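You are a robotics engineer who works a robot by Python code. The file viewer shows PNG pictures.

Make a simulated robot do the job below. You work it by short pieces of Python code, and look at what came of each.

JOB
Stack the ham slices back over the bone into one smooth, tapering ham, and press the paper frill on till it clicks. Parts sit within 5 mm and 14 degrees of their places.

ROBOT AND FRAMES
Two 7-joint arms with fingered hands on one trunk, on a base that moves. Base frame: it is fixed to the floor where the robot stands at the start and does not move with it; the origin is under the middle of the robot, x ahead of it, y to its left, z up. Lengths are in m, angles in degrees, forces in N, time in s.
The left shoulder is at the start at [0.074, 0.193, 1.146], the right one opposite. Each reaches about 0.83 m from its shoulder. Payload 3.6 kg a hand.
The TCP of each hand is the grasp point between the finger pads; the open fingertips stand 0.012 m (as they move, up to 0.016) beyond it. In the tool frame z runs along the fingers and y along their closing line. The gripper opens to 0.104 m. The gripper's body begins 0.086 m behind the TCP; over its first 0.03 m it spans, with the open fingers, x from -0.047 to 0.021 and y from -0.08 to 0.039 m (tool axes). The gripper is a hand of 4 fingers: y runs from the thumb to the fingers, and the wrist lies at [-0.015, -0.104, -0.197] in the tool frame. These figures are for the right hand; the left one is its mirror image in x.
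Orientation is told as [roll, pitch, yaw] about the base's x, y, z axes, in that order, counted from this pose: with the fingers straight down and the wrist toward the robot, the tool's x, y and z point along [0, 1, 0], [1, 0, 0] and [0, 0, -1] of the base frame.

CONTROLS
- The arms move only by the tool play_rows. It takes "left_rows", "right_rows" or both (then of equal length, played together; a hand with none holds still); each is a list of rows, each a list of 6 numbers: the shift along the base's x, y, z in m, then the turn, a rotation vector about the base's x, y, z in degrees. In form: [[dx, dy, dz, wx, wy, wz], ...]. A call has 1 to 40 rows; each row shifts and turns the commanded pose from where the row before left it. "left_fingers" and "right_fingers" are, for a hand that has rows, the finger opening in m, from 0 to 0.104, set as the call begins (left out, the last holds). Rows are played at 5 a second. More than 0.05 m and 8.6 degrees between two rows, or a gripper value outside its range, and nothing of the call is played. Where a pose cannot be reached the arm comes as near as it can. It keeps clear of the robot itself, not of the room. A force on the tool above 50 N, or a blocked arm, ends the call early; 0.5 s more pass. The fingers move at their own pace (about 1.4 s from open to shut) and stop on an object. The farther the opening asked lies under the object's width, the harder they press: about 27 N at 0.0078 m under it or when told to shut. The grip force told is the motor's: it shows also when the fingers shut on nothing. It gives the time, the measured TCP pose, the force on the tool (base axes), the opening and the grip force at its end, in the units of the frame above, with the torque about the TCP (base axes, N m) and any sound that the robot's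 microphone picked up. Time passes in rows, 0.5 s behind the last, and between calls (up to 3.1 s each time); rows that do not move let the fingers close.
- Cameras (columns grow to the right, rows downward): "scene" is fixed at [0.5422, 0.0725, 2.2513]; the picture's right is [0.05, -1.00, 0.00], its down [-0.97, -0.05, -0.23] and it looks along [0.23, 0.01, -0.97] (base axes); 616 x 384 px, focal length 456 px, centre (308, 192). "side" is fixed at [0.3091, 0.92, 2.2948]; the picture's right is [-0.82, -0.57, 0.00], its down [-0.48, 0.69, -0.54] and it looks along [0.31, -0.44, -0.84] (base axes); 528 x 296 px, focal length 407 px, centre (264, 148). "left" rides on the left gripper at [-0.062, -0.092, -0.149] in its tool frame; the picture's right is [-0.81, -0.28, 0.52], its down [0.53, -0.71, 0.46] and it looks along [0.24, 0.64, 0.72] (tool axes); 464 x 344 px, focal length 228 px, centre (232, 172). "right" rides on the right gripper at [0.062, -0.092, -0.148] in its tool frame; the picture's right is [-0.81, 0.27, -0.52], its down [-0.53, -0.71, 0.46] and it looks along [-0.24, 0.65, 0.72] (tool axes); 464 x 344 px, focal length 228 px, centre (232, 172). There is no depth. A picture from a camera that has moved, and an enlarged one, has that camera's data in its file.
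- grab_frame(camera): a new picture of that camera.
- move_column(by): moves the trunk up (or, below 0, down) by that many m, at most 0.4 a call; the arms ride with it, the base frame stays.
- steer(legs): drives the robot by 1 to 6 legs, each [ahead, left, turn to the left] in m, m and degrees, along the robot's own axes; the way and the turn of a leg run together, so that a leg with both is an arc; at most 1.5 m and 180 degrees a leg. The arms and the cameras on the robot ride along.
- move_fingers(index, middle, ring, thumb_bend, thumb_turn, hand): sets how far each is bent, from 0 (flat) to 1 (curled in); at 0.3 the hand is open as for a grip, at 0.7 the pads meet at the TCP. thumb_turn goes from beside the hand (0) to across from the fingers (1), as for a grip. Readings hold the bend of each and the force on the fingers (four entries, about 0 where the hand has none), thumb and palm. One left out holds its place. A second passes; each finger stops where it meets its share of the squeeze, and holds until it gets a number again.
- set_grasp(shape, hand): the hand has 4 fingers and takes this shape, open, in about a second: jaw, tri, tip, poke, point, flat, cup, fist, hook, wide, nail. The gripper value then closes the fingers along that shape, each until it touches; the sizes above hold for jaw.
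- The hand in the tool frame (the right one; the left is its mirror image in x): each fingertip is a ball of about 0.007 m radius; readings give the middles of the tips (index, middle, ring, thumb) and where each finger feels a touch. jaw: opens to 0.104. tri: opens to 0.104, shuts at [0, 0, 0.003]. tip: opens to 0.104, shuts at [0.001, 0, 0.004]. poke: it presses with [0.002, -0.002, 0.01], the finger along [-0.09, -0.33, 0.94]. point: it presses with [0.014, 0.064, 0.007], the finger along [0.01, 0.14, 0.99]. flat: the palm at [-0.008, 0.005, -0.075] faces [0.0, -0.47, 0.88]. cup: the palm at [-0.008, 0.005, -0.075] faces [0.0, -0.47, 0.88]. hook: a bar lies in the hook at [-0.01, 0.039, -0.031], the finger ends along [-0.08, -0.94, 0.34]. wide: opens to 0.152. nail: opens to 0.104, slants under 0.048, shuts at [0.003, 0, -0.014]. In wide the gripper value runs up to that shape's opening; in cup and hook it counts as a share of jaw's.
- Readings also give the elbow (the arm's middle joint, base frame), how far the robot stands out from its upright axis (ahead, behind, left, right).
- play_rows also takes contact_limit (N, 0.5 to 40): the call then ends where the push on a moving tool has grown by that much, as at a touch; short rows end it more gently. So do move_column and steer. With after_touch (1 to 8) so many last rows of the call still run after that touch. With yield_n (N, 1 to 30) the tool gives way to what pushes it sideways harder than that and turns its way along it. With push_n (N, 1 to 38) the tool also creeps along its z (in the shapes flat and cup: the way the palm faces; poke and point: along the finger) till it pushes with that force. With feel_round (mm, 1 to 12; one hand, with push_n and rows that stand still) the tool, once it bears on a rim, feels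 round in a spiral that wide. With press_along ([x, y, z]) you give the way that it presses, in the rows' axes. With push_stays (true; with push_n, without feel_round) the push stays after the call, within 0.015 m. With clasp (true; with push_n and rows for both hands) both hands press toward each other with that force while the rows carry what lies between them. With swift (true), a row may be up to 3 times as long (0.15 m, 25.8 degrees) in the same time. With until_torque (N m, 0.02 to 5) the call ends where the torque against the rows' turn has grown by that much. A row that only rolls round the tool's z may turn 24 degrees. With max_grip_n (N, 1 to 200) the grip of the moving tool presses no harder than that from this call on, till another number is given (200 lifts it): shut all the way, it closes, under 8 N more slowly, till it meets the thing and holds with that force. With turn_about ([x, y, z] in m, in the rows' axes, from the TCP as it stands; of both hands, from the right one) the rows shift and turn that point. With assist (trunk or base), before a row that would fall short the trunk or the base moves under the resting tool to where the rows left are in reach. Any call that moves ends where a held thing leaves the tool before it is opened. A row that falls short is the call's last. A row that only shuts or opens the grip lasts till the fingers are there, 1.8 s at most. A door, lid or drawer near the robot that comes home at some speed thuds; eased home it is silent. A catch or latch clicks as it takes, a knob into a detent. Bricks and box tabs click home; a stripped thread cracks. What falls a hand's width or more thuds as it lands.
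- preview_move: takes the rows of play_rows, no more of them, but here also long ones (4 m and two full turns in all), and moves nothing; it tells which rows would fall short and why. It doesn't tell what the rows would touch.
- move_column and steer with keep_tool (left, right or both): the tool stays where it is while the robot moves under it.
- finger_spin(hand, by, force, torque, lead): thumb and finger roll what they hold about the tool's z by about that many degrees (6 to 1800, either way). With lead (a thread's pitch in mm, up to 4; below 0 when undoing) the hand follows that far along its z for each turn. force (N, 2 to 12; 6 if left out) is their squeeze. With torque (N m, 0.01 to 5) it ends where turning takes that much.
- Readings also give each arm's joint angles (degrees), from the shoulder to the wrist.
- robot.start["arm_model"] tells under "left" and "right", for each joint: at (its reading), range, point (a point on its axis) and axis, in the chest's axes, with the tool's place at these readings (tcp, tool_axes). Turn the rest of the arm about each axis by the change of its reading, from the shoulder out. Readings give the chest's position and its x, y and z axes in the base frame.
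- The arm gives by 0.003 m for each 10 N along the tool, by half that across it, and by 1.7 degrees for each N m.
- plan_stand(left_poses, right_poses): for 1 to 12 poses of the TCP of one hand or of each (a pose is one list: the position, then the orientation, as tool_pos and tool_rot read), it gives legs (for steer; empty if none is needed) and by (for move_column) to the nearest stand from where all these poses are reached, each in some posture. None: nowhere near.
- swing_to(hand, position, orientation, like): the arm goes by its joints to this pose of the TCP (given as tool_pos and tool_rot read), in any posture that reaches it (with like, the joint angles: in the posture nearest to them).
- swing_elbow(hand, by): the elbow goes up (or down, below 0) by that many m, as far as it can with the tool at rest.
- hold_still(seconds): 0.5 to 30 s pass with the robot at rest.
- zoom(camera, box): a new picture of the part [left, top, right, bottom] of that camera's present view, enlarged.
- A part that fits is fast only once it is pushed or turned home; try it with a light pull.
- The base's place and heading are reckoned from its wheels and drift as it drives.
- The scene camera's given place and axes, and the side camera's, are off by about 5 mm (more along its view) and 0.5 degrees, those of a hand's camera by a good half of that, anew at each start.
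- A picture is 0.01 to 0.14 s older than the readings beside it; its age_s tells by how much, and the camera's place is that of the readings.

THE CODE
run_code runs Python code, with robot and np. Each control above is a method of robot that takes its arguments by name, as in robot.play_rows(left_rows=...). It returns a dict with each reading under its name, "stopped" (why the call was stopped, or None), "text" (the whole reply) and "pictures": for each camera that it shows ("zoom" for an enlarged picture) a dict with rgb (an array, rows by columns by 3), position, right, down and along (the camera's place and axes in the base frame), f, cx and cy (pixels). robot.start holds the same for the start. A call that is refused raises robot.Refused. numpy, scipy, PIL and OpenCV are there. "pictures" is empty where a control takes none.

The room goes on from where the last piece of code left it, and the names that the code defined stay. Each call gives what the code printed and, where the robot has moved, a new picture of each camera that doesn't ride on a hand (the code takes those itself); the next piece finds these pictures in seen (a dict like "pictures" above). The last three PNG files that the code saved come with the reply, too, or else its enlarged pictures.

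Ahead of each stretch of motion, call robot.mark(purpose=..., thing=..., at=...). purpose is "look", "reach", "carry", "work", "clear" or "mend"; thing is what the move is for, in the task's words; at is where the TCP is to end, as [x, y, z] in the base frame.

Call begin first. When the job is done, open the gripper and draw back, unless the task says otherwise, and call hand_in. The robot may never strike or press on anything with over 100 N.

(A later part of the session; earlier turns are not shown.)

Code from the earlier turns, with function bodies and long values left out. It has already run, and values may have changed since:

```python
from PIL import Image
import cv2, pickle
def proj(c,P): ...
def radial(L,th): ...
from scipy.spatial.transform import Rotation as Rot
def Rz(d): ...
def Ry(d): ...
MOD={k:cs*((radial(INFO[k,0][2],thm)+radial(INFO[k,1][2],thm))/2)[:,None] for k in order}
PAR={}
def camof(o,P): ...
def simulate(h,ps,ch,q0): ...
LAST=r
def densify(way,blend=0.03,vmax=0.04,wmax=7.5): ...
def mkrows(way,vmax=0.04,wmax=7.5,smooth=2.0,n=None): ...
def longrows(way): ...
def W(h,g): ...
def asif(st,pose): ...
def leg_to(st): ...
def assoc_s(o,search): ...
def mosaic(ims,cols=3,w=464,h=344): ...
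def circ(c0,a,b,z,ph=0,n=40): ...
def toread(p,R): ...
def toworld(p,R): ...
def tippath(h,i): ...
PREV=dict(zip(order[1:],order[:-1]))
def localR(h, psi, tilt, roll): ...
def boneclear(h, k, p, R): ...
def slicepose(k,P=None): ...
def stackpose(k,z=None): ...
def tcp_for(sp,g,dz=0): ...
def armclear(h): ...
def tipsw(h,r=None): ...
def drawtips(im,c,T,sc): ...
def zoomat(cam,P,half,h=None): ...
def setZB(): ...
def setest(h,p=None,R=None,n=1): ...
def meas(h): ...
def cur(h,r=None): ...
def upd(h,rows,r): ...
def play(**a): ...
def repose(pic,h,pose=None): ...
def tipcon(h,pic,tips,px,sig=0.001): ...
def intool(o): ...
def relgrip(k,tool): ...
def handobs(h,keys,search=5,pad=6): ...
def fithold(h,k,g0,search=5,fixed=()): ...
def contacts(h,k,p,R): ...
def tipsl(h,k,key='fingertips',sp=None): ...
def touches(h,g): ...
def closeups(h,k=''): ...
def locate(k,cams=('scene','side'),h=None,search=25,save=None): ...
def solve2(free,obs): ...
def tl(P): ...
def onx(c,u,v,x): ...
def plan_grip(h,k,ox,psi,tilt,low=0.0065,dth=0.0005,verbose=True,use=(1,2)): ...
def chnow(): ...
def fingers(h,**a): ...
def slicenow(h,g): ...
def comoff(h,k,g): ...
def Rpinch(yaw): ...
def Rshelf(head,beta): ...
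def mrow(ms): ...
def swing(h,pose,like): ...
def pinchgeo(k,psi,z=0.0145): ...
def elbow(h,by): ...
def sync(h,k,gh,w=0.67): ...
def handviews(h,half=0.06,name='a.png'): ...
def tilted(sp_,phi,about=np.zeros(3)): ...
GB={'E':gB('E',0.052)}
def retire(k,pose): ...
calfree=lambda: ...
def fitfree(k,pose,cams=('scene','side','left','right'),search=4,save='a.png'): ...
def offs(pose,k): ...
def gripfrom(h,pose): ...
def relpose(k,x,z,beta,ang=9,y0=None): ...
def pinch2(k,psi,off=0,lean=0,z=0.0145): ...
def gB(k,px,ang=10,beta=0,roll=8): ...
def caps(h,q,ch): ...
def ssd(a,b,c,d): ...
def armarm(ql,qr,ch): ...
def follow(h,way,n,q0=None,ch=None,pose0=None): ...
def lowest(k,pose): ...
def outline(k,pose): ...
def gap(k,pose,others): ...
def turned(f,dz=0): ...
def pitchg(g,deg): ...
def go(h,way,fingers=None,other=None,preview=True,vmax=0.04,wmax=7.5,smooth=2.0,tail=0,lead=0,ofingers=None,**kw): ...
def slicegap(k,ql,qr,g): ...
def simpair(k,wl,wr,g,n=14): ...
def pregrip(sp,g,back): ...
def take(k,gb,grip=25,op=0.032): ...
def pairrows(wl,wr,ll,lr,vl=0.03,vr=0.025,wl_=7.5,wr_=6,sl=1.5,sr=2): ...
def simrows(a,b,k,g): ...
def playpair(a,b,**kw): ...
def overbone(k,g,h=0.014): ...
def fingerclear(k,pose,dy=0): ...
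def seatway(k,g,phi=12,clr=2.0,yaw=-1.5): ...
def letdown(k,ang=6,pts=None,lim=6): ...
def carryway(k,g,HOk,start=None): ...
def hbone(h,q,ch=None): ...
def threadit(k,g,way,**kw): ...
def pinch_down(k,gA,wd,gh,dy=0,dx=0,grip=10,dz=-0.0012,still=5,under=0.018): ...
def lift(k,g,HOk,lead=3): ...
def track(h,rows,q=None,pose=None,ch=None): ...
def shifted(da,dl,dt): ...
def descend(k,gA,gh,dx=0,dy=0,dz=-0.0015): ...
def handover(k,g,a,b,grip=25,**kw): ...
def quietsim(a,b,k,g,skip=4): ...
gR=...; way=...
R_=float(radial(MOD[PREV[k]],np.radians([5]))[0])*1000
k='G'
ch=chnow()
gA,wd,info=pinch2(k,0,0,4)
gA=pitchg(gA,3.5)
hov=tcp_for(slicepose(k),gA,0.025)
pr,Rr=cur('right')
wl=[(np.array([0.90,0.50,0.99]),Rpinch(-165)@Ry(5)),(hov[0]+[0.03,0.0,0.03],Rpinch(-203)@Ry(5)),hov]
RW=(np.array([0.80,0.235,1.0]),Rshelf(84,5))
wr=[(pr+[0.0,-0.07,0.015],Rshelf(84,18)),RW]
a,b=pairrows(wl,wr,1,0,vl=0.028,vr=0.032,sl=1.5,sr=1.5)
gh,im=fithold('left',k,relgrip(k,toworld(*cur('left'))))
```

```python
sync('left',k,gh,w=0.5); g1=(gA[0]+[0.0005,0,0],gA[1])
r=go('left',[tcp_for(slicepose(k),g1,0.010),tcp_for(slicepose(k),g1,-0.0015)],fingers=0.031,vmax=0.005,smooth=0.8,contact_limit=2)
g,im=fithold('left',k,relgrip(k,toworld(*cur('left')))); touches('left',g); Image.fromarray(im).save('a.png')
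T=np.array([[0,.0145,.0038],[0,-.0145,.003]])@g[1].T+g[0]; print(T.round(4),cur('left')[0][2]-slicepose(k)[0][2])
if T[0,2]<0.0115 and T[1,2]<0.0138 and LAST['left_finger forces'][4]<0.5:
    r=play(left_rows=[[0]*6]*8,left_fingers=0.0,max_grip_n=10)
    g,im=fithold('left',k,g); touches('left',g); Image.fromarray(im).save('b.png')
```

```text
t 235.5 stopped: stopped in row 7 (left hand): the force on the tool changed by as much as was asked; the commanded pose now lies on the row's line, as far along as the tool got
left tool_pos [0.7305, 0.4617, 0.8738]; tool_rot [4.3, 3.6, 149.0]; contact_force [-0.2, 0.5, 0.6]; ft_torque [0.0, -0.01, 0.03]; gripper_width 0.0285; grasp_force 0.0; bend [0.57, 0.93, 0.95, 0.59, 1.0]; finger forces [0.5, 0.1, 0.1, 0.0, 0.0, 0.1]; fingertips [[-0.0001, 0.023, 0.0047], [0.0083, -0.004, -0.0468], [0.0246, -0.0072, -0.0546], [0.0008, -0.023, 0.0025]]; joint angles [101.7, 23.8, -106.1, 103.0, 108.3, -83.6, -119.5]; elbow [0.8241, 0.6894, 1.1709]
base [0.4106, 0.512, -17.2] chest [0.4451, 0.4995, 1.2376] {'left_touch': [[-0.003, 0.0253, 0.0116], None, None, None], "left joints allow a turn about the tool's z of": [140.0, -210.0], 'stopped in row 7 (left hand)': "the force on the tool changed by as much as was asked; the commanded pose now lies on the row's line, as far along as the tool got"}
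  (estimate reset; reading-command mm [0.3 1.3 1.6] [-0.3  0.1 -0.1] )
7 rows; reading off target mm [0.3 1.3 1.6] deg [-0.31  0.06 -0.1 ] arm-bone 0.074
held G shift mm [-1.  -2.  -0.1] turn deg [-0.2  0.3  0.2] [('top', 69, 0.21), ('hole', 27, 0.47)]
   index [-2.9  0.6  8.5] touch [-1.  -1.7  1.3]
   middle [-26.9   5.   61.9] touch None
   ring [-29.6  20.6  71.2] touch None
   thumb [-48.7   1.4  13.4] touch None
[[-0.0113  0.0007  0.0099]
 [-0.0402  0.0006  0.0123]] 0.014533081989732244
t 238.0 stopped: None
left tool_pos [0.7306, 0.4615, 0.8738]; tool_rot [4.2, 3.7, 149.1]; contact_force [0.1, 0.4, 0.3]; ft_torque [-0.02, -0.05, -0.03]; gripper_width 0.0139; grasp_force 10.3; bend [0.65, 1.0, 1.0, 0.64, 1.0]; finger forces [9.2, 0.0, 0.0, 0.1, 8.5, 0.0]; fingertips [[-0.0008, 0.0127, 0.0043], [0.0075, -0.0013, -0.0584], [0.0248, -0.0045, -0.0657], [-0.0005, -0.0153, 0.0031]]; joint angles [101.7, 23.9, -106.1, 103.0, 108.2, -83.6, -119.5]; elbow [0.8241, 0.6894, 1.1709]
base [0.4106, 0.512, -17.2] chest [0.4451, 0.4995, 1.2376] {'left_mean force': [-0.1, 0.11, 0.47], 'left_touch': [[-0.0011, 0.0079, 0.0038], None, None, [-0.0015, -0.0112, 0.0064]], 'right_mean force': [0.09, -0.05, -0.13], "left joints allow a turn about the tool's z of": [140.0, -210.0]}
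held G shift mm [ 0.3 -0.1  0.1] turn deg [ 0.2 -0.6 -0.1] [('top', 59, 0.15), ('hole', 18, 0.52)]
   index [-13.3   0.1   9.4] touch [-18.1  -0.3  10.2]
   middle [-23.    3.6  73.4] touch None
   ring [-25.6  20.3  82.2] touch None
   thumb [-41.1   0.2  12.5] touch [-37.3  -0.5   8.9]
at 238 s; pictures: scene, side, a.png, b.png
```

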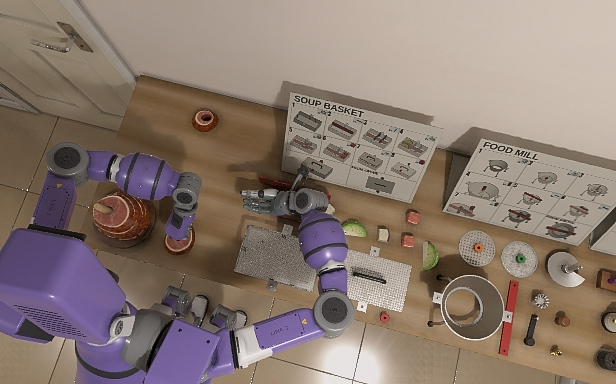

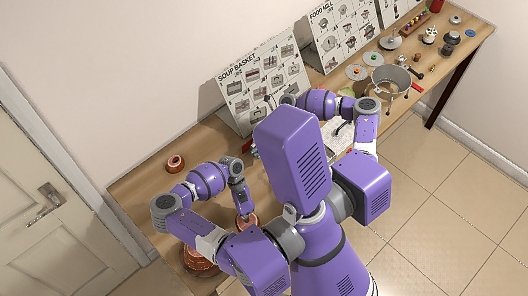

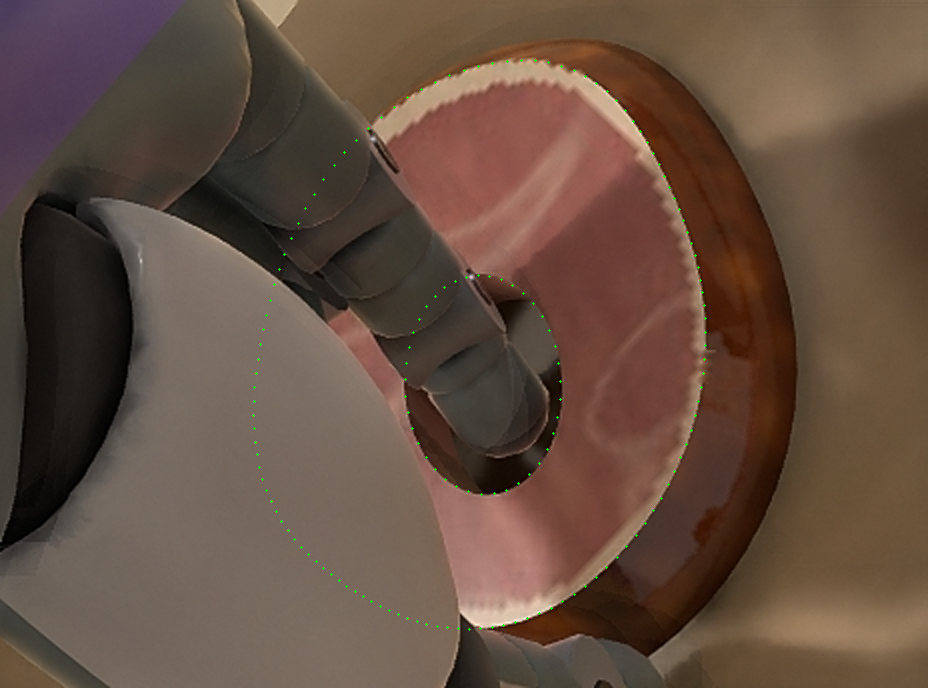

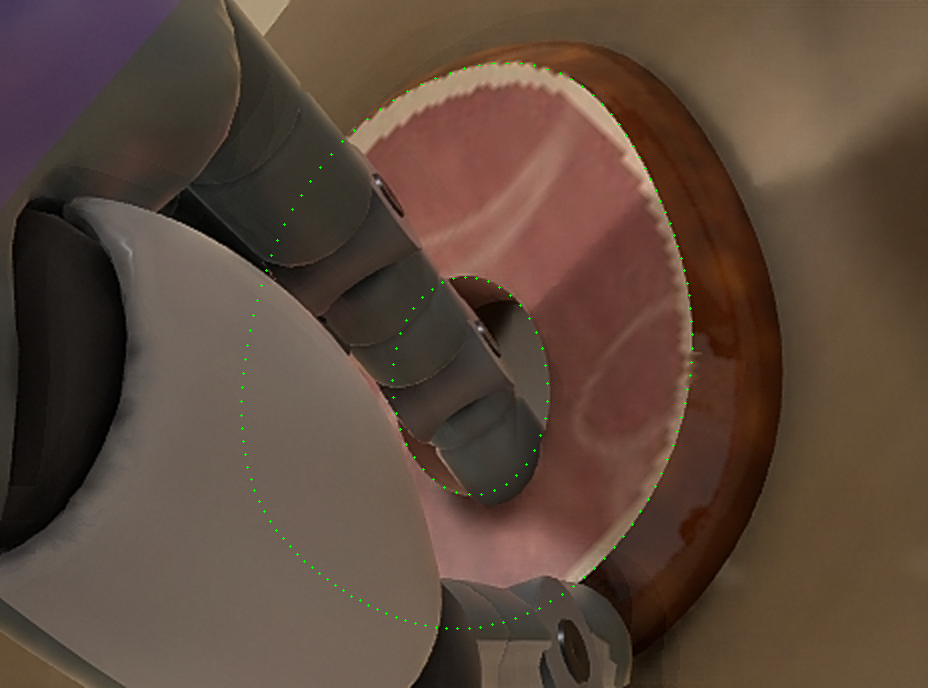

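```python
HOk=(np.array([0.89,0.47,0.95]),Rz(-106)); GB[k]=gB(k,0.036,6,roll=6)
robot.mark(purpose='carry',thing='ham slice G (sixth)',at=[float(x) for x in tcp_for(HOk,g)[0]])
r=play(left_rows=[[0,0,z,0,0,0] for z in(0,.001,.002,.003,.003,.003)],max_grip_n=7)
gh2,im=fithold('left',k,g,search=8); touches('left',gh2); print(lowest(k,slicenow('left',gh2))); Image.fromarray(im).save('b.png')
```

```text
t 239.7 stopped: None
left tool_pos [0.7305, 0.461, 0.8869]; tool_rot [4.2, 3.7, 149.1]; contact_force [0.0, -0.2, -1.2]; ft_torque [-0.05, 0.0, 0.0]; gripper_width 0.0139; grasp_force 6.8; bend [0.65, 1.0, 1.0, 0.64, 1.0]; finger forces [6.3, 0.0, 0.0, 0.0, 5.5, 0.0]; fingertips [[0.0003, 0.0124, 0.0033], [0.0075, -0.0013, -0.0584], [0.0247, -0.0047, -0.0655], [-0.0014, -0.0153, 0.0027]]; joint angles [102.8, 24.4, -105.1, 104.1, 109.2, -84.6, -118.8]; elbow [0.8277, 0.6878, 1.1791]
base [0.4106, 0.512, -17.2] chest [0.4451, 0.4995, 1.2376] {'left_touch': [[-0.0008, 0.0092, 0.0038], None, None, [-0.0013, -0.01, 0.0057]], "left joints allow a turn about the tool's z of": [140.0, -160.0]}
held G shift mm [ 0.4  0.6 -0.3] turn deg [-0.8 -0.6  3.3] [('top', 58, 0.2), ('hole', 24, 0.4)]
   index [-13.8   1.1  11. ] touch [-17.    0.2  10.7]
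   middle [-22.5   3.2  74. ] touch None
   ring [-24.3  19.8  82.8] touch None
   thumb [-41.4   0.8  13.6] touch [-36.3   0.9  10.2]
(np.float64(11.2), array([-0.023,  0.032]))
at 240 s; pictures: scene, side, b.png
```

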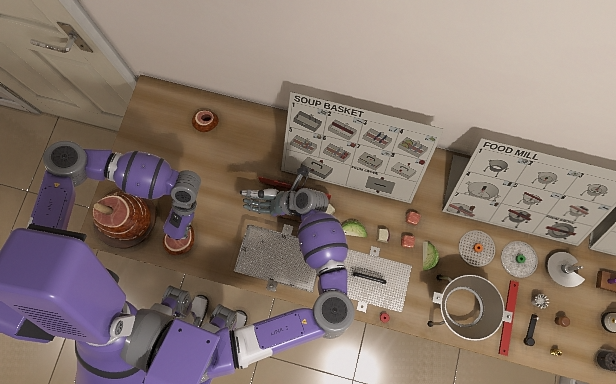

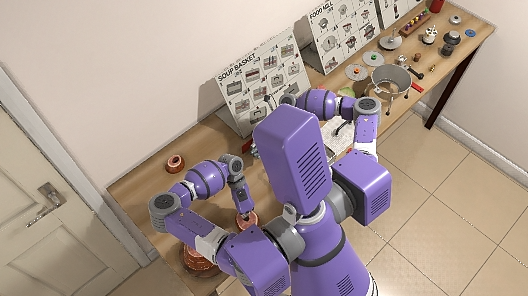

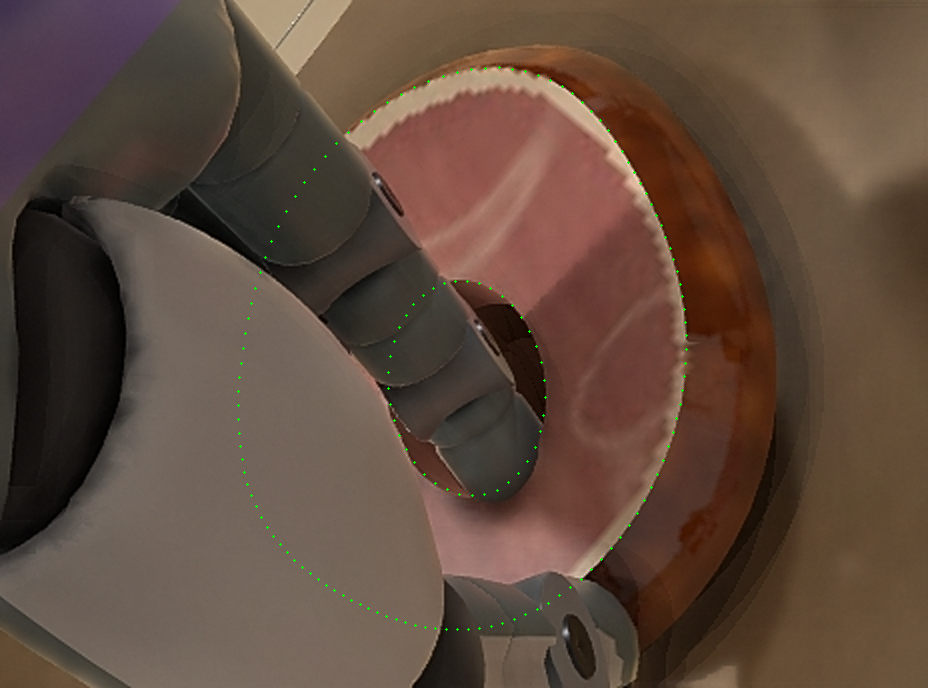

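```python
GB[k]=gB(k,0.040,5,roll=6); ch=chnow()
wl=[tcp_for((np.array([0.76,0.46,0.895]),Rz(-190)),gh2),tcp_for((np.array([0.84,0.465,0.925]),Rz(-142)),gh2),tcp_for(HOk,gh2)]
pg=pregrip(HOk,GB[k],0.06); gp=tcp_for(HOk,GB[k])
wr=[(pg[0]+[-0.015,-0.035,0.004],pg[1]),pg,gp]
n=len(mkrows([cur('left')]+wl,0.02,6.5,2.5)); m=len(mkrows([cur('right')]+wr,0.022,6,1.5)); print(n,m)
a,b=pairrows(wl,wr,0,n+3-m,vl=0.02,vr=0.022,wl_=6.5,sl=2.5,sr=1.5)
ok=True
for (ql,ml,pl,Rl),(qr,mr,pr_,Rr_) in zip(track('left',a),track('right',b)):
    print(ql.round(),round(ml),armarm(ql,qr,ch),hbone('left',ql),slicegap(k,ql,qr,gh2),(pr_-pl).round(3)); ok&=ml>5 and hbone('left',ql)[0]>0.025 and armarm(ql,qr,ch)[0]>0.008
print(ok)
```

```text
19 10
[ 103.   25. -104.  104.  109.  -85. -118.] 30 (np.float64(0.082), 'fore', 'thumb') (0.074, 'fore') ((0.196, 'fing'), 0.148, np.float64(0.872)) [ 0.086 -0.191  0.103]
[ 103.   26. -103.  102.  110.  -85. -118.] 30 (np.float64(0.088), 'fore', 'thumb') (0.077, 'fore') ((0.19, 'fing'), 0.148, np.float64(0.876)) [ 0.075 -0.19   0.098]
[ 103.   28. -102.  100.  112.  -84. -116.] 31 (np.float64(0.101), 'fore', 'thumb') (0.082, 'fore') ((0.179, 'fing'), 0.149, np.float64(0.884)) [ 0.059 -0.19   0.091]
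[ 104.   29. -101.   98.  113.  -84. -115.] 31 (np.float64(0.113), 'wrist', 'thumb') (0.086, 'fore') ((0.169, 'fing'), 0.151, np.float64(0.891)) [ 0.042 -0.19   0.084]
[ 104.   31. -100.   97.  114.  -83. -112.] 32 (np.float64(0.119), 'wrist', 'thumb') (0.09, 'fore') ((0.16, 'fing'), 0.154, np.float64(0.897)) [ 0.028 -0.191  0.079]
[ 104.   33. -100.   97.  115.  -81. -109.] 34 (np.float64(0.124), 'wrist', 'thumb') (0.092, 'fore') ((0.155, 'fing'), 0.156, np.float64(0.901)) [ 0.017 -0.194  0.074]
[ 105.   35.  -99.   96.  116.  -79. -106.] 36 (np.float64(0.13), 'wrist', 'thumb') (0.095, 'fore') ((0.151, 'fing'), 0.157, np.float64(0.905)) [ 0.007 -0.197  0.07 ]
[ 105.   37.  -99.   96.  117.  -77. -102.] 38 (np.float64(0.135), 'fing', 'fing') (0.098, 'fore') ((0.147, 'fing'), 0.16, np.float64(0.909)) [-0.003 -0.201  0.066]
[105.  39. -98.  96. 117. -75. -99.] 40 (np.float64(0.138), 'fing', 'fing') (0.101, 'fore') ((0.145, 'fing'), 0.162, np.float64(0.913)) [-0.013 -0.204  0.062]
[106.  41. -98.  96. 117. -73. -95.] 42 (np.float64(0.14), 'fing', 'thumb') (0.104, 'fore') ((0.142, 'fing'), 0.165, np.float64(0.917)) [-0.023 -0.208  0.058]
[106.  42. -98.  96. 117. -71. -91.] 44 (np.float64(0.143), 'fing', 'thumb') (0.107, 'fore') ((0.14, 'fing'), 0.168, np.float64(0.921)) [-0.033 -0.211  0.054]
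[106.  44. -98.  96. 117. -69. -86.] 46 (np.float64(0.146), 'fing', 'thumb') (0.111, 'fore') ((0.139, 'fing'), 0.172, np.float64(0.925)) [-0.042 -0.215  0.05 ]
[107.  46. -98.  97. 117. -66. -81.] 47 (np.float64(0.143), 'fing', 'thumb') (0.112, 'cam') ((0.13, 'fing'), 0.175, np.float64(0.929)) [-0.046 -0.212  0.043]
[108.  47. -99.  98. 116. -63. -76.] 46 (np.float64(0.129), 'fing', 'thumb') (0.108, 'cam') ((0.11, 'fing'), 0.179, np.float64(0.934)) [-0.043 -0.198  0.032]
[109.  49. -99.  99. 115. -60. -70.] 45 (np.float64(0.116), 'fing', 'thumb') (0.104, 'cam') ((0.09, 'fing'), 0.183, np.float64(0.938)) [-0.04  -0.184  0.019]
[ 110.   50. -100.  100.  114.  -57.  -64.] 44 (np.float64(0.103), 'fing', 'thumb') (0.102, 'cam') ((0.069, 'fing'), 0.186, np.float64(0.942)) [-0.036 -0.169  0.007]
[ 112.   52. -101.  102.  112.  -55.  -58.] 42 (np.float64(0.091), 'fing', 'thumb') (0.101, 'cam') ((0.05, 'fing'), 0.19, np.float64(0.947)) [-0.032 -0.153 -0.003]
[ 112.   52. -102.  102.  111.  -53.  -54.] 42 (np.float64(0.074), 'fing', 'thumb') (0.101, 'cam') ((0.03, 'fing'), 0.193, np.float64(0.949)) [-0.027 -0.135 -0.008]
[ 113.   52. -102.  103.  110.  -53.  -53.] 41 (np.float64(0.055), 'fing', 'thumb') (0.101, 'cam') ((0.009, 'fing'), 0.193, np.float64(0.95)) [-0.023 -0.114 -0.01 ]
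[ 113.   52. -102.  103.  110.  -53.  -53.] 41 (np.float64(0.035), 'fing', 'thumb') (0.101, 'cam') ((-0.011, 'fing'), 0.193, np.float64(0.95)) [-0.019 -0.094 -0.01 ]
[ 113.   52. -102.  103.  110.  -53.  -53.] 41 (np.float64(0.016), 'fing', 'thumb') (0.101, 'cam') ((-0.03, 'fing'), 0.193, np.float64(0.95)) [-0.015 -0.075 -0.01 ]
[ 113.   52. -102.  103.  110.  -53.  -53.] 41 (np.float64(0.009), 'fing', 'thumb') (0.101, 'cam') ((-0.034, 'fing'), 0.193, np.float64(0.95)) [-0.014 -0.067 -0.01 ]
True
at 240 s; pictures: none, as the robot has not moved
```

```python
gR=handover(k,gh2,a,b,right_fingers=0.030)
```

```text
t 244.5 stopped: None
left tool_pos [0.9004, 0.5008, 0.9666]; tool_rot [4.8, 4.4, -108.9]; contact_force [-0.8, -0.2, -0.3]; ft_torque [0.04, -0.03, 0.0]; gripper_width 0.0126; grasp_force 6.8; bend [0.65, 1.0, 1.0, 0.65, 1.0]; finger forces [5.9, 0.1, 0.0, 0.0, 5.2, 0.0]; fingertips [[-0.0009, 0.0132, 0.0038], [0.0075, -0.0013, -0.0584], [0.0247, -0.0047, -0.0655], [-0.0004, -0.0151, 0.003]]; joint angles [111.8, 52.3, -101.3, 102.0, 110.4, -53.2, -53.2]; elbow [0.7907, 0.8341, 1.2288]
right tool_pos [0.8857, 0.4334, 0.9541]; tool_rot [88.4, 84.1, -12.1]; contact_force [-0.2, 0.6, -0.6]; ft_torque [-0.01, 0.01, 0.04]; gripper_width 0.0311; grasp_force 0.1; bend [0.59, 0.59, 0.58, 0.58, 1.0]; finger forces [0.0, 0.0, 0.0, 0.0, 0.0, 0.1]; fingertips [[0.0069, 0.0218, 0.0039], [-0.0109, 0.0222, 0.0042], [-0.0282, 0.0228, 0.0002], [0.0002, -0.0236, 0.0033]]; joint angles [92.2, 35.9, -94.4, 91.8, -59.6, 36.9, -69.9]; elbow [0.599, 0.0819, 1.1406]
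base [0.4106, 0.512, -17.2] chest [0.4435, 0.5006, 1.2394] {'left_touch': [[-0.0007, 0.0078, 0.0045], None, None, [-0.0015, -0.0114, 0.0061]], "left joints allow a turn about the tool's z of": [150.0, -180.0], "right joints allow a turn about the tool's z of": [80.0, -30.0]}
arm-bone 0.134
held G shift mm [-0.6 -0.5  0.4] turn deg [ 0.3 -0.5 -1.3] [('top', 60, 0.26), ('hole', 21, 0.36)]
   index [-12.4   0.2  10. ] touch [-17.8   0.6   9.8]
   middle [-21.3   3.6  73.8] touch None
   ring [-23.4  20.2  82.5] touch None
   thumb [-40.5   1.5  13.3] touch [-37.1   0.5   9.8]
held G shift mm [1.5 0.5 1.2] turn deg [ 0.3 -0.8 -2.3] [('top', 38, 0.35), ('hole', 11, 0.48)]
to correct mm [ 1.3 -2.7  3.2] [ 0.5 -1.3 -3.7]
t 246.5 stopped: None
right tool_pos [0.8836, 0.4338, 0.9585]; tool_rot [76.9, 83.4, -27.6]; contact_force [-0.4, 0.2, 0.5]; ft_torque [-0.04, -0.01, 0.0]; gripper_width 0.0066; grasp_force 24.9; bend [0.67, 0.7, 0.71, 0.66, 1.0]; finger forces [12.3, 7.5, 2.0, 0.0, 21.6, 0.0]; fingertips [[0.0045, 0.0115, 0.0039], [-0.0109, 0.0081, 0.0026], [-0.0269, 0.0035, 0.0003], [0.0025, -0.0107, 0.0028]]; joint angles [95.5, 37.5, -98.7, 97.0, -65.2, 30.9, -60.6]; elbow [0.5965, 0.073, 1.155]
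base [0.4106, 0.512, -17.2] chest [0.4436, 0.5007, 1.2394] {'left_mean force': [-0.1, 0.21, -0.69], 'left_touch': [[-0.0012, 0.0078, 0.0042], None, None, [-0.0018, -0.0112, 0.006]], 'right_mean force': [-0.26, -0.04, 0.04], 'right_touch': [[0.0066, 0.0068, 0.0042], [-0.0106, 0.0029, 0.0031], [-0.0261, -0.001, 0.0005], [0.0, -0.0055, 0.0022]], "right joints allow a turn about the tool's z of": [100.0, -20.0]}
held G shift mm [-1.8 -1.7 -0.1] turn deg [-8.7 -0.4  1.7] [('top', 66, 0.16), ('hole', 18, 0.63)]
   index [40.4 12.4 -4.3] touch [40.  13.2  0.8]
   middle [42.6 -3.3 -4.9] touch [42.1 -4.4  0.2]
   ring [ 45.8 -19.8  -4.5] touch [ 45.7 -20.2   0.1]
   thumb [41.9  4.9 16.7] touch [42.5  3.8 11.1]
at 247 s; pictures: scene, side, b.png, a.png
```

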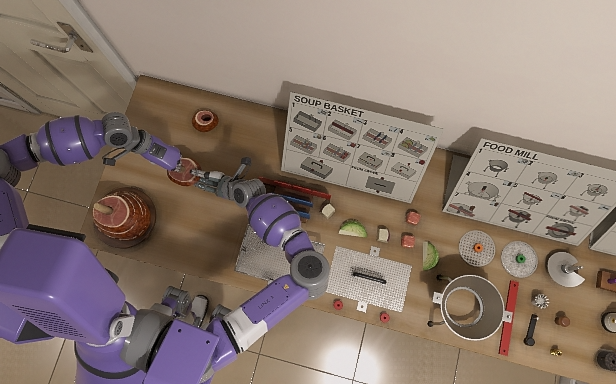

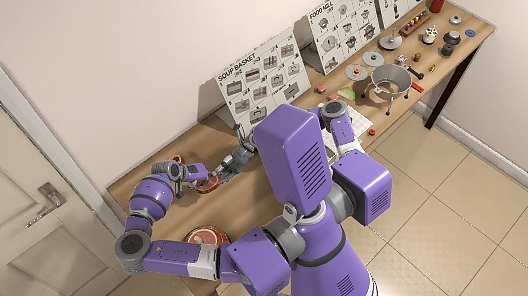

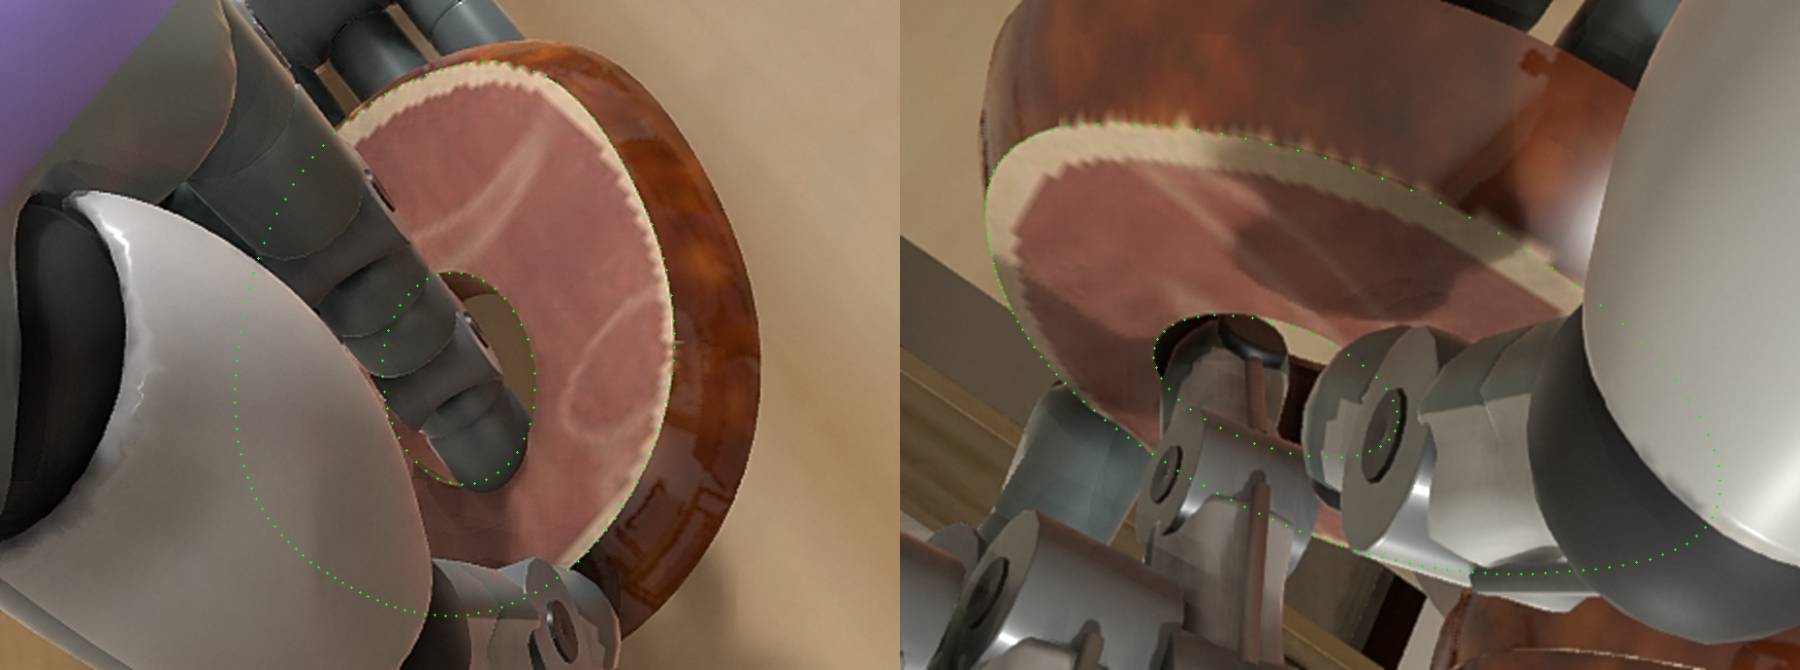

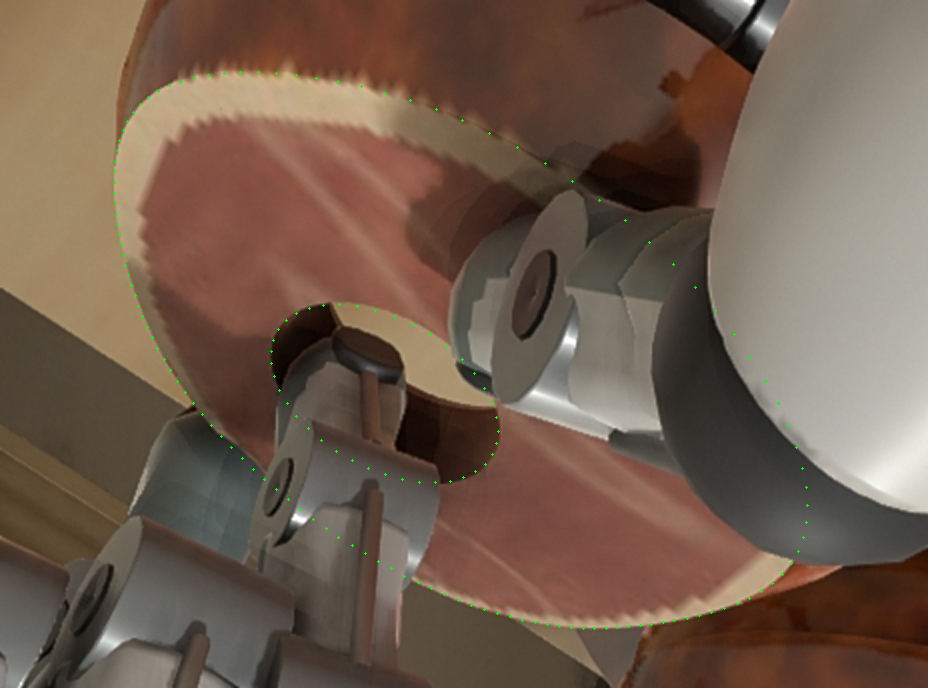

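```python
p0,R0_=cur('left')
LW=(np.array([1.07,0.52,0.97]),Rpinch(-62)@Ry(10))
wl=[(p0+[0.001,0.004,0.035],R0_),(p0+[0.07,0.035,0.045],Rpinch(-98)@Ry(5)),LW]
wr=overbone(k,gR); a,b=pairrows(wl,wr,2,7); w=quietsim(a,b,k,gR)
t=track('right',b); print([round(x[0][5]) for x in t],t[-1][0].round())
print(np.degrees(Rot.from_matrix(wr[-1][1]@Rshelf(84,0).T).as_rotvec()).round(1))
```

```text
arms, left-bone, left-slice, margins [ 0.043  0.133  0.029 37.906 15.868] [ 116.   45. -109.   81.   94.  -37.  -13.] [  97.   20.  -95.  128. -132.   41.   13.]
[31, 31, 31, 31, 31, 31, 31, 31, 31, 32, 33, 32, 29, 26, 23, 23, 25, 29, 33, 36, 40, 41] [  97.   20.  -95.  128. -132.   41.   13.]
[ -2.  -14.5  -2.1]
at 247 s; pictures: none, as the robot has not moved
```

```python
robot.mark(purpose='carry',thing='ham slice G (sixth)',at=[float(x) for x in wr[-1][0]])
r=playpair(a,b,left_fingers=0.032)
if r:
    g2,im=fithold('right',k,gR,search=8); pf=fitfree(k,slicenow('right',g2),cams=('scene','side','right')); print(offs(pf,k))
    gR=gripfrom('right',pf); way,h=seatway(k,gR,clr=4.0,yaw=-1); print(h,[fingerclear(k,w) for w in way])
    oB=zoomat('left',slicepose('B')[0]+[0,0.008,0.013],0.05); c=camof(oB,PAR); im=cv2.resize(c['rgb'],None,fx=3,fy=3,interpolation=cv2.INTER_CUBIC); sB=slicepose('B')
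    for f in(0,1):
        th=np.linspace(0,2*np.pi,90); rr=radial(MOD['G'],th)*(1-f)+radial(MOD['B'],th)*f
        for q in proj(c,np.c_[rr*np.cos(th),rr*np.sin(th),np.full(90,0.026*f)]@sB[1].T+sB[0])*3: cv2.circle(im,(int(q[0]),int(q[1])),2,(0,255,0),-1)
    Image.fromarray(im).save('b.png')
```

```text
t 252.5 stopped: None
left tool_pos [1.0697, 0.5186, 0.9708]; tool_rot [9.9, 0.0, -61.9]; contact_force [0.2, -0.8, -0.5]; ft_torque [0.05, 0.01, -0.02]; gripper_width 0.0292; grasp_force 0.0; bend [0.57, 0.93, 0.95, 0.59, 1.0]; finger forces [0.1, 0.1, 0.1, 0.0, 0.0, 0.0]; fingertips [[0.0004, 0.0234, 0.0042], [0.0097, -0.0037, -0.0466], [0.0246, -0.0074, -0.0552], [-0.0003, -0.0251, 0.0026]]; joint angles [116.5, 45.6, -109.1, 81.2, 93.0, -36.8, -12.2]; elbow [0.8075, 0.8023, 1.2406]
right tool_pos [0.7492, 0.625, 1.0519]; tool_rot [89.9, 75.3, -8.5]; contact_force [-0.3, -0.9, -1.8]; ft_torque [-0.04, -0.02, -0.01]; gripper_width 0.006; grasp_force 25.3; bend [0.67, 0.7, 0.71, 0.66, 1.0]; finger forces [12.3, 9.1, 2.9, 0.0, 23.5, 0.0]; fingertips [[0.0071, 0.0114, 0.0041], [-0.0107, 0.0079, 0.003], [-0.0268, 0.005, -0.0004], [0.0002, -0.0112, 0.0017]]; joint angles [100.9, 19.8, -97.9, 128.7, -134.6, 39.0, 18.4]; elbow [0.665, 0.148, 1.1715]
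base [0.4106, 0.512, -17.2] chest [0.4449, 0.4992, 1.2387] {'right_touch': [[0.0068, 0.0069, 0.0043], [-0.0087, 0.0034, 0.0037], [-0.0272, -0.0002, 0.0001], [-0.0002, -0.0078, 0.0028]], "left joints allow a turn about the tool's z of": [60.0, 0.0], "right joints allow a turn about the tool's z of": [270.0, -20.0]}
arm-bone 0.162
held G shift mm [ 0.1 -0.2 -0.7] turn deg [ 3.6 -1.   0.2] [('top', 95, 0.31), ('hole', 36, 0.48)]
free G shift [-0.5 -1.   0.2] [ 0.6  0.5 -0.1] [('scene', 'top', 109, 0.2), ('scene', 'hole', 39, 0.19), ('side', 'top', 52, 0.22), ('side', 'hole', 21, 0.12), ('right', 'top', 94, 0.1), ('right', 'hole', 34, 0.37)]
('off bone mm', array([ 1.3, -0.6, 81.2]), 'rot', array([ 4.2, -0.4,  0.1]))
0.025500000000000002 [np.float64(31.0), np.float64(17.4), np.float64(8.6), np.float64(4.2)]
at 253 s; pictures: scene, side, a.png, b.png
```

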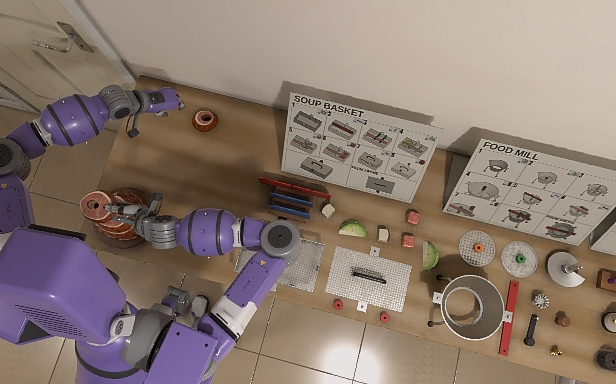

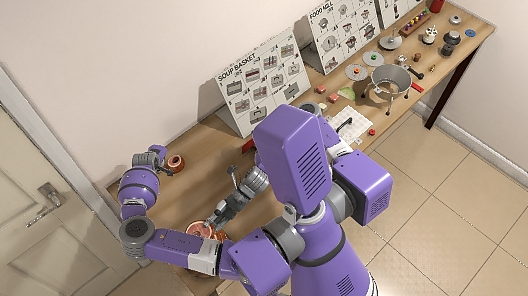

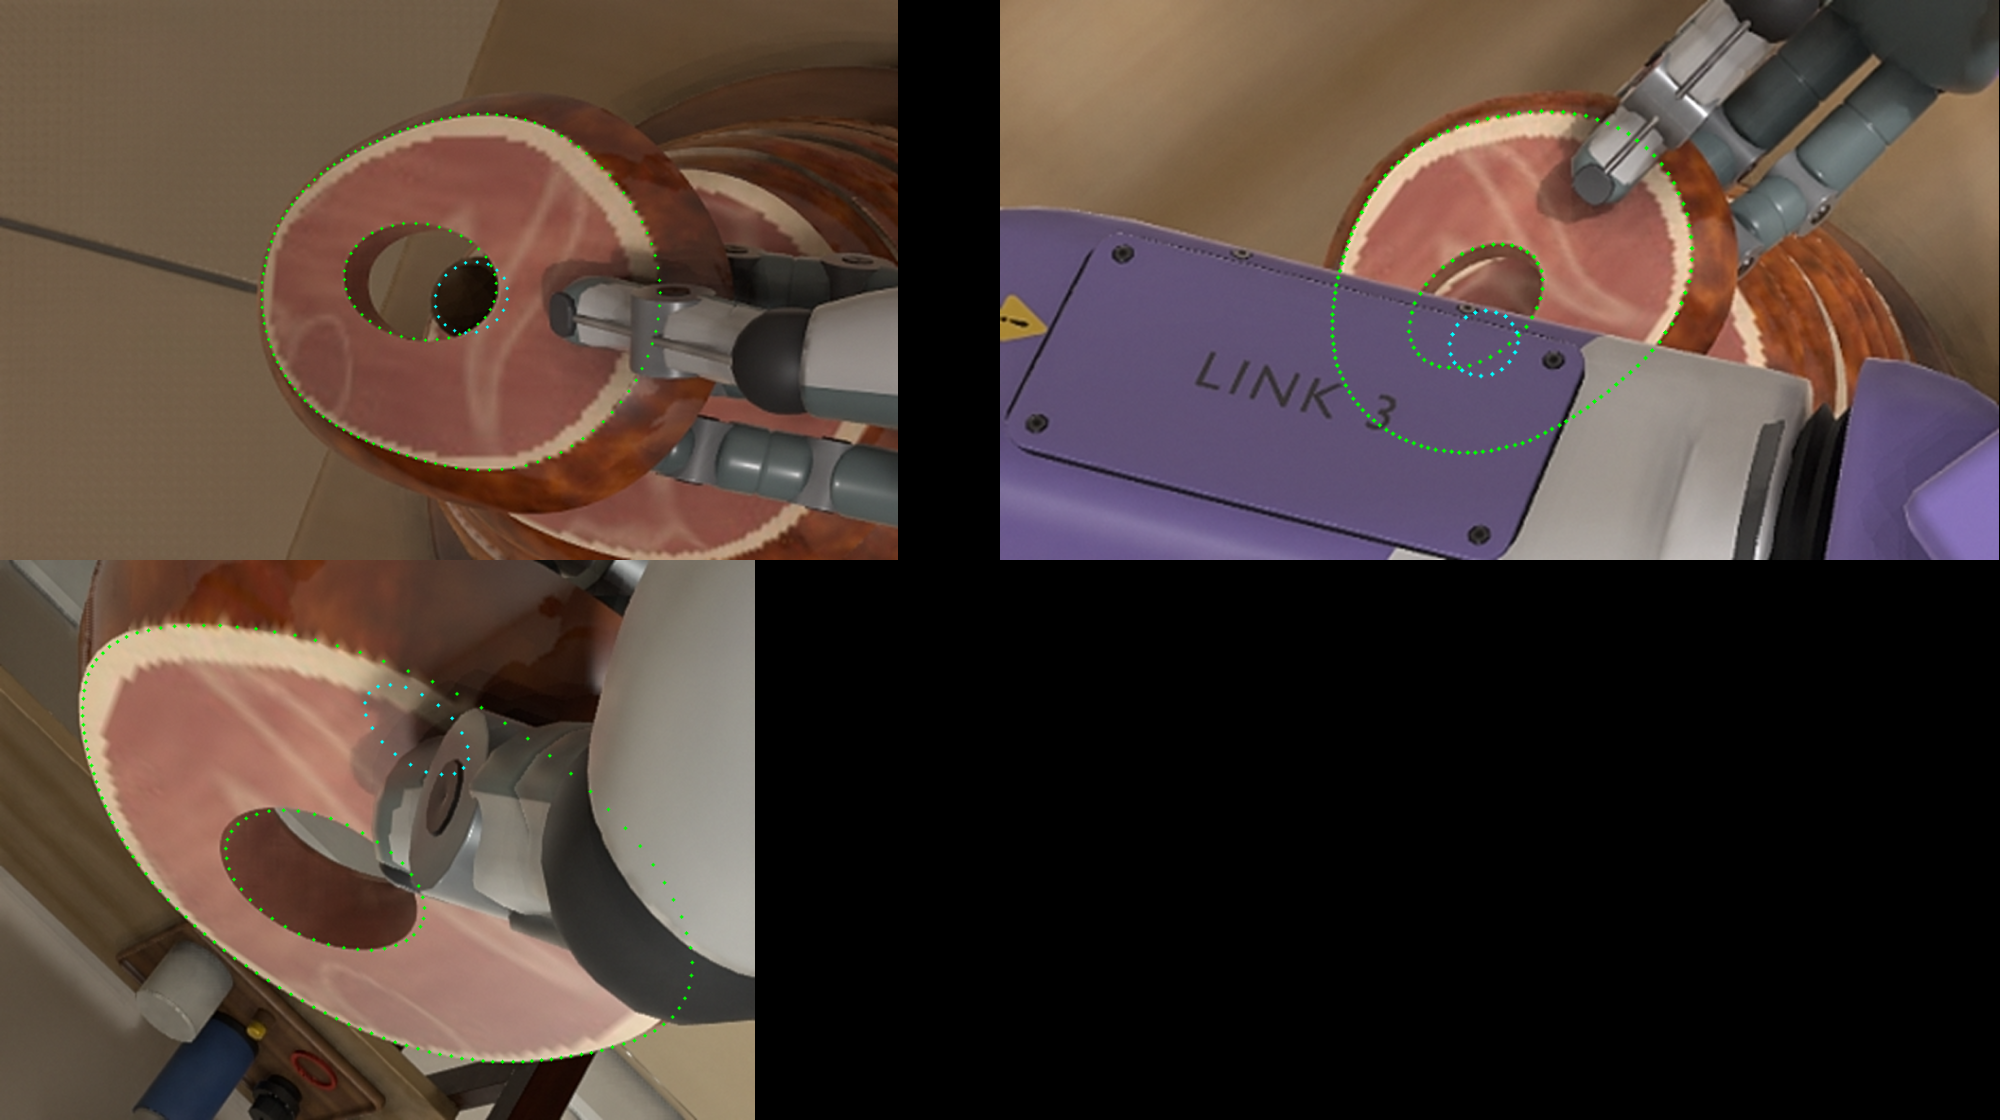

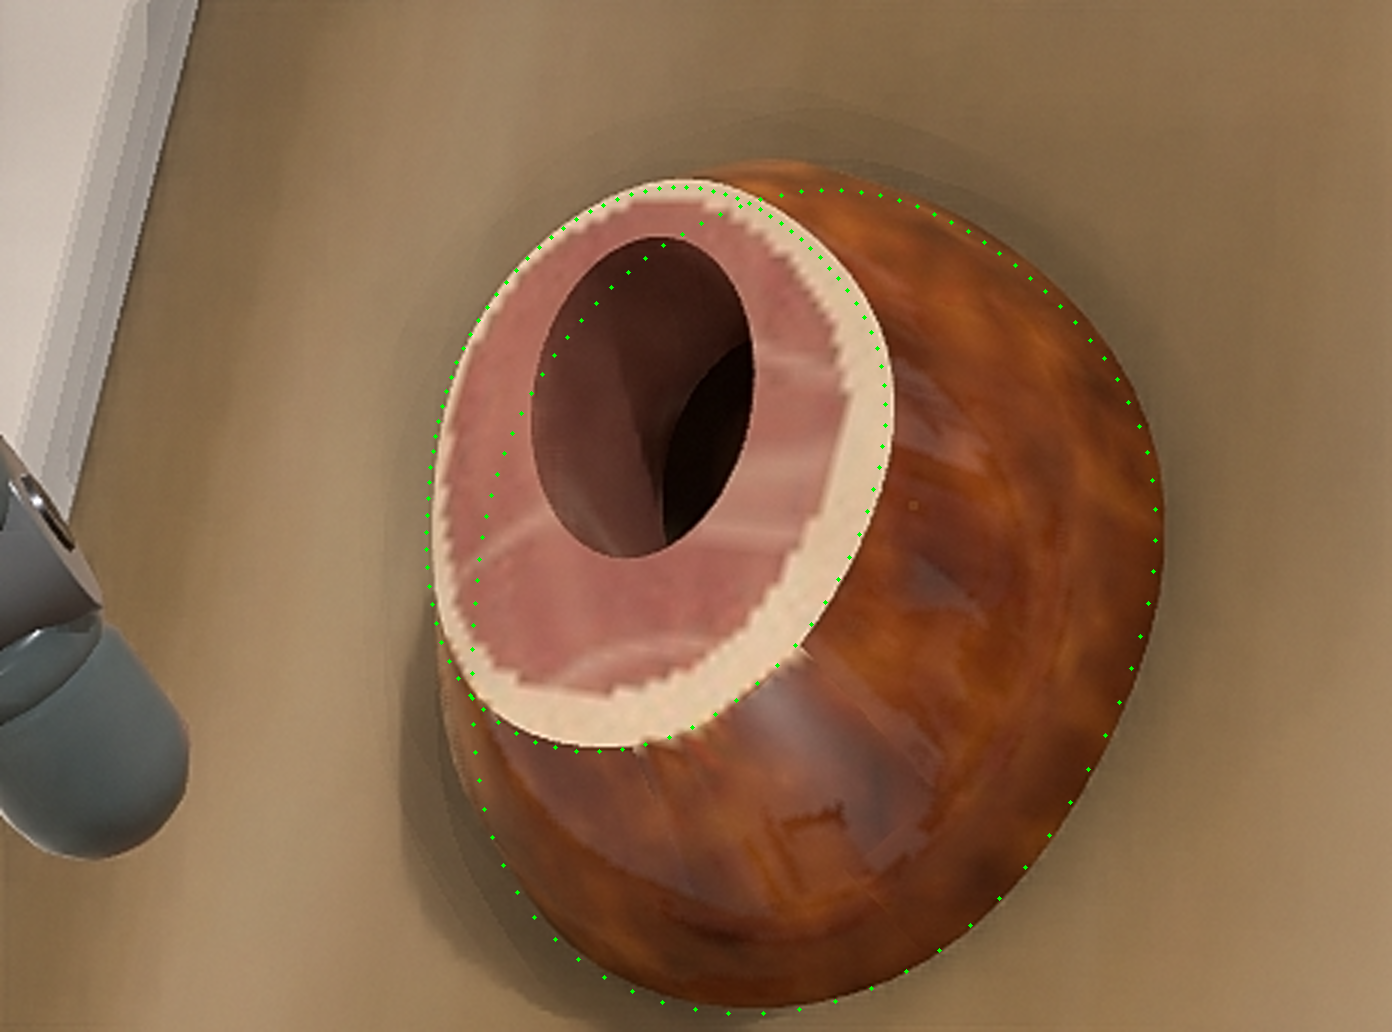

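```python
R_=float(radial(MOD[PREV[k]],np.radians([5]))[0])*1000; tw=toworld(*way[-1]); s0=stackpose(k); print(R_,((tw[0]-s0[0])@s0[1]*1000).round(1))
pf=threadit(k,gR,way,ang=5,pts=[(R_-17,34.5,21),(R_-9,29,25),(R_+1,22,25),(R_+13,18,25),(R_+33,24,25)])
```

```text
63.73814189091412 [42.8  5.4 40.1]
t 255.2 stopped: None
right tool_pos [0.7503, 0.6275, 1.0032]; tool_rot [41.0, 75.2, -57.4]; contact_force [0.1, 1.6, -1.2]; ft_torque [-0.06, -0.04, 0.0]; gripper_width 0.0057; grasp_force 25.2; bend [0.67, 0.7, 0.71, 0.66, 1.0]; finger forces [12.1, 8.8, 2.4, 0.0, 22.3, 0.0]; fingertips [[0.0071, 0.0114, 0.0041], [-0.0107, 0.0079, 0.003], [-0.0275, 0.0053, 0.0003], [0.0001, -0.0111, 0.003]]; joint angles [105.1, 13.8, -102.6, 124.1, -125.9, 44.1, 19.3]; elbow [0.6857, 0.1752, 1.187]
base [0.4106, 0.512, -17.2] chest [0.4451, 0.4993, 1.2383] {'right_touch': [[0.0069, 0.0078, 0.0037], [-0.0088, 0.0038, 0.0031], [-0.0259, 0.0006, 0.0005], [-0.0001, -0.0063, 0.0018]], "right joints allow a turn about the tool's z of": [270.0, -30.0]}
11 rows; reading off target mm [-0.4  0.3 -0. ] deg [ 0.34 -0.04 -0.16] arm-bone 0.169
free G shift [ 0.3  0.  -0. ] [-0.6 -0.  -0.2] [('scene', 'top', 108, 0.18), ('scene', 'hole', 29, 0.17), ('side', 'top', 33, 0.23), ('right', 'top', 80, 0.2), ('right', 'hole', 23, 0.53)]
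('off bone mm', array([ 1.1,  0.3, 25.7]), 'rot', array([ -0.6, -12. ,  -1.3])) 4.1
gaps [np.float64(4.6), np.float64(4.9), np.float64(4.4), np.float64(9.1), np.float64(28.2)]
t 256.4 stopped: None
right tool_pos [0.7502, 0.6273, 1.0032]; tool_rot [41.0, 75.3, -57.4]; contact_force [-0.1, -1.0, -0.3]; ft_torque [0.02, 0.01, -0.02]; gripper_width 0.0264; grasp_force 0.2; bend [0.67, 0.69, 0.71, 0.58, 1.0]; finger forces [0.1, 0.3, 0.1, 0.0, 0.1, 0.0]; fingertips [[0.0071, 0.0114, 0.0041], [-0.0102, 0.008, 0.0046], [-0.0275, 0.0053, 0.0003], [-0.0009, -0.0285, 0.0024]]; joint angles [105.0, 13.9, -102.6, 124.1, -125.9, 44.0, 19.2]; elbow [0.6863, 0.1728, 1.1858]
base [0.4106, 0.512, -17.2] chest [0.445, 0.4991, 1.2383] {'left_mean force': [0.28, -0.25, 0.01], 'right_mean force': [0.03, -0.14, -0.6]}
t 259.8 stopped: None
right tool_pos [0.7433, 0.5733, 0.9873]; tool_rot [0.2, 65.1, -96.3]; contact_force [0.1, 0.0, -0.3]; ft_torque [0.0, -0.03, 0.01]; gripper_width 0.027; grasp_force 0.0; bend [0.67, 0.7, 0.7, 0.58, 1.0]; finger forces [0.1, 0.0, 0.0, 0.0, 0.1, 0.0]; fingertips [[0.0071, 0.0114, 0.0041], [-0.0102, 0.008, 0.0046], [-0.0271, 0.0057, 0.0002], [-0.0018, -0.0295, 0.0033]]; joint angles [113.6, 16.3, -104.4, 122.3, -99.9, 49.6, 7.4]; elbow [0.681, 0.1617, 1.2324]
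base [0.4106, 0.512, -17.2] chest [0.4449, 0.4991, 1.2386] {"right joints allow a turn about the tool's z of": [360.0, -50.0]}
12 rows; reading off target mm [-1.9 -0.6  0.2] deg [ 0.09 -0.09 -0.12] arm-bone 0.194
free G shift [ 1.4 -0.4 -0.2] [0.9 0.5 2.1] [('scene', 'top', 103, 0.21), ('scene', 'hole', 24, 0.23), ('side', 'top', 32, 0.14), ('right', 'top', 81, 0.23), ('right', 'hole', 25, 0.66)]
('off bone mm', array([ 0.1,  1.4, -0.2]), 'rot', array([0.9, 0.5, 2.1]))
at 260 s; pictures: scene, side, b.png, a.png
```

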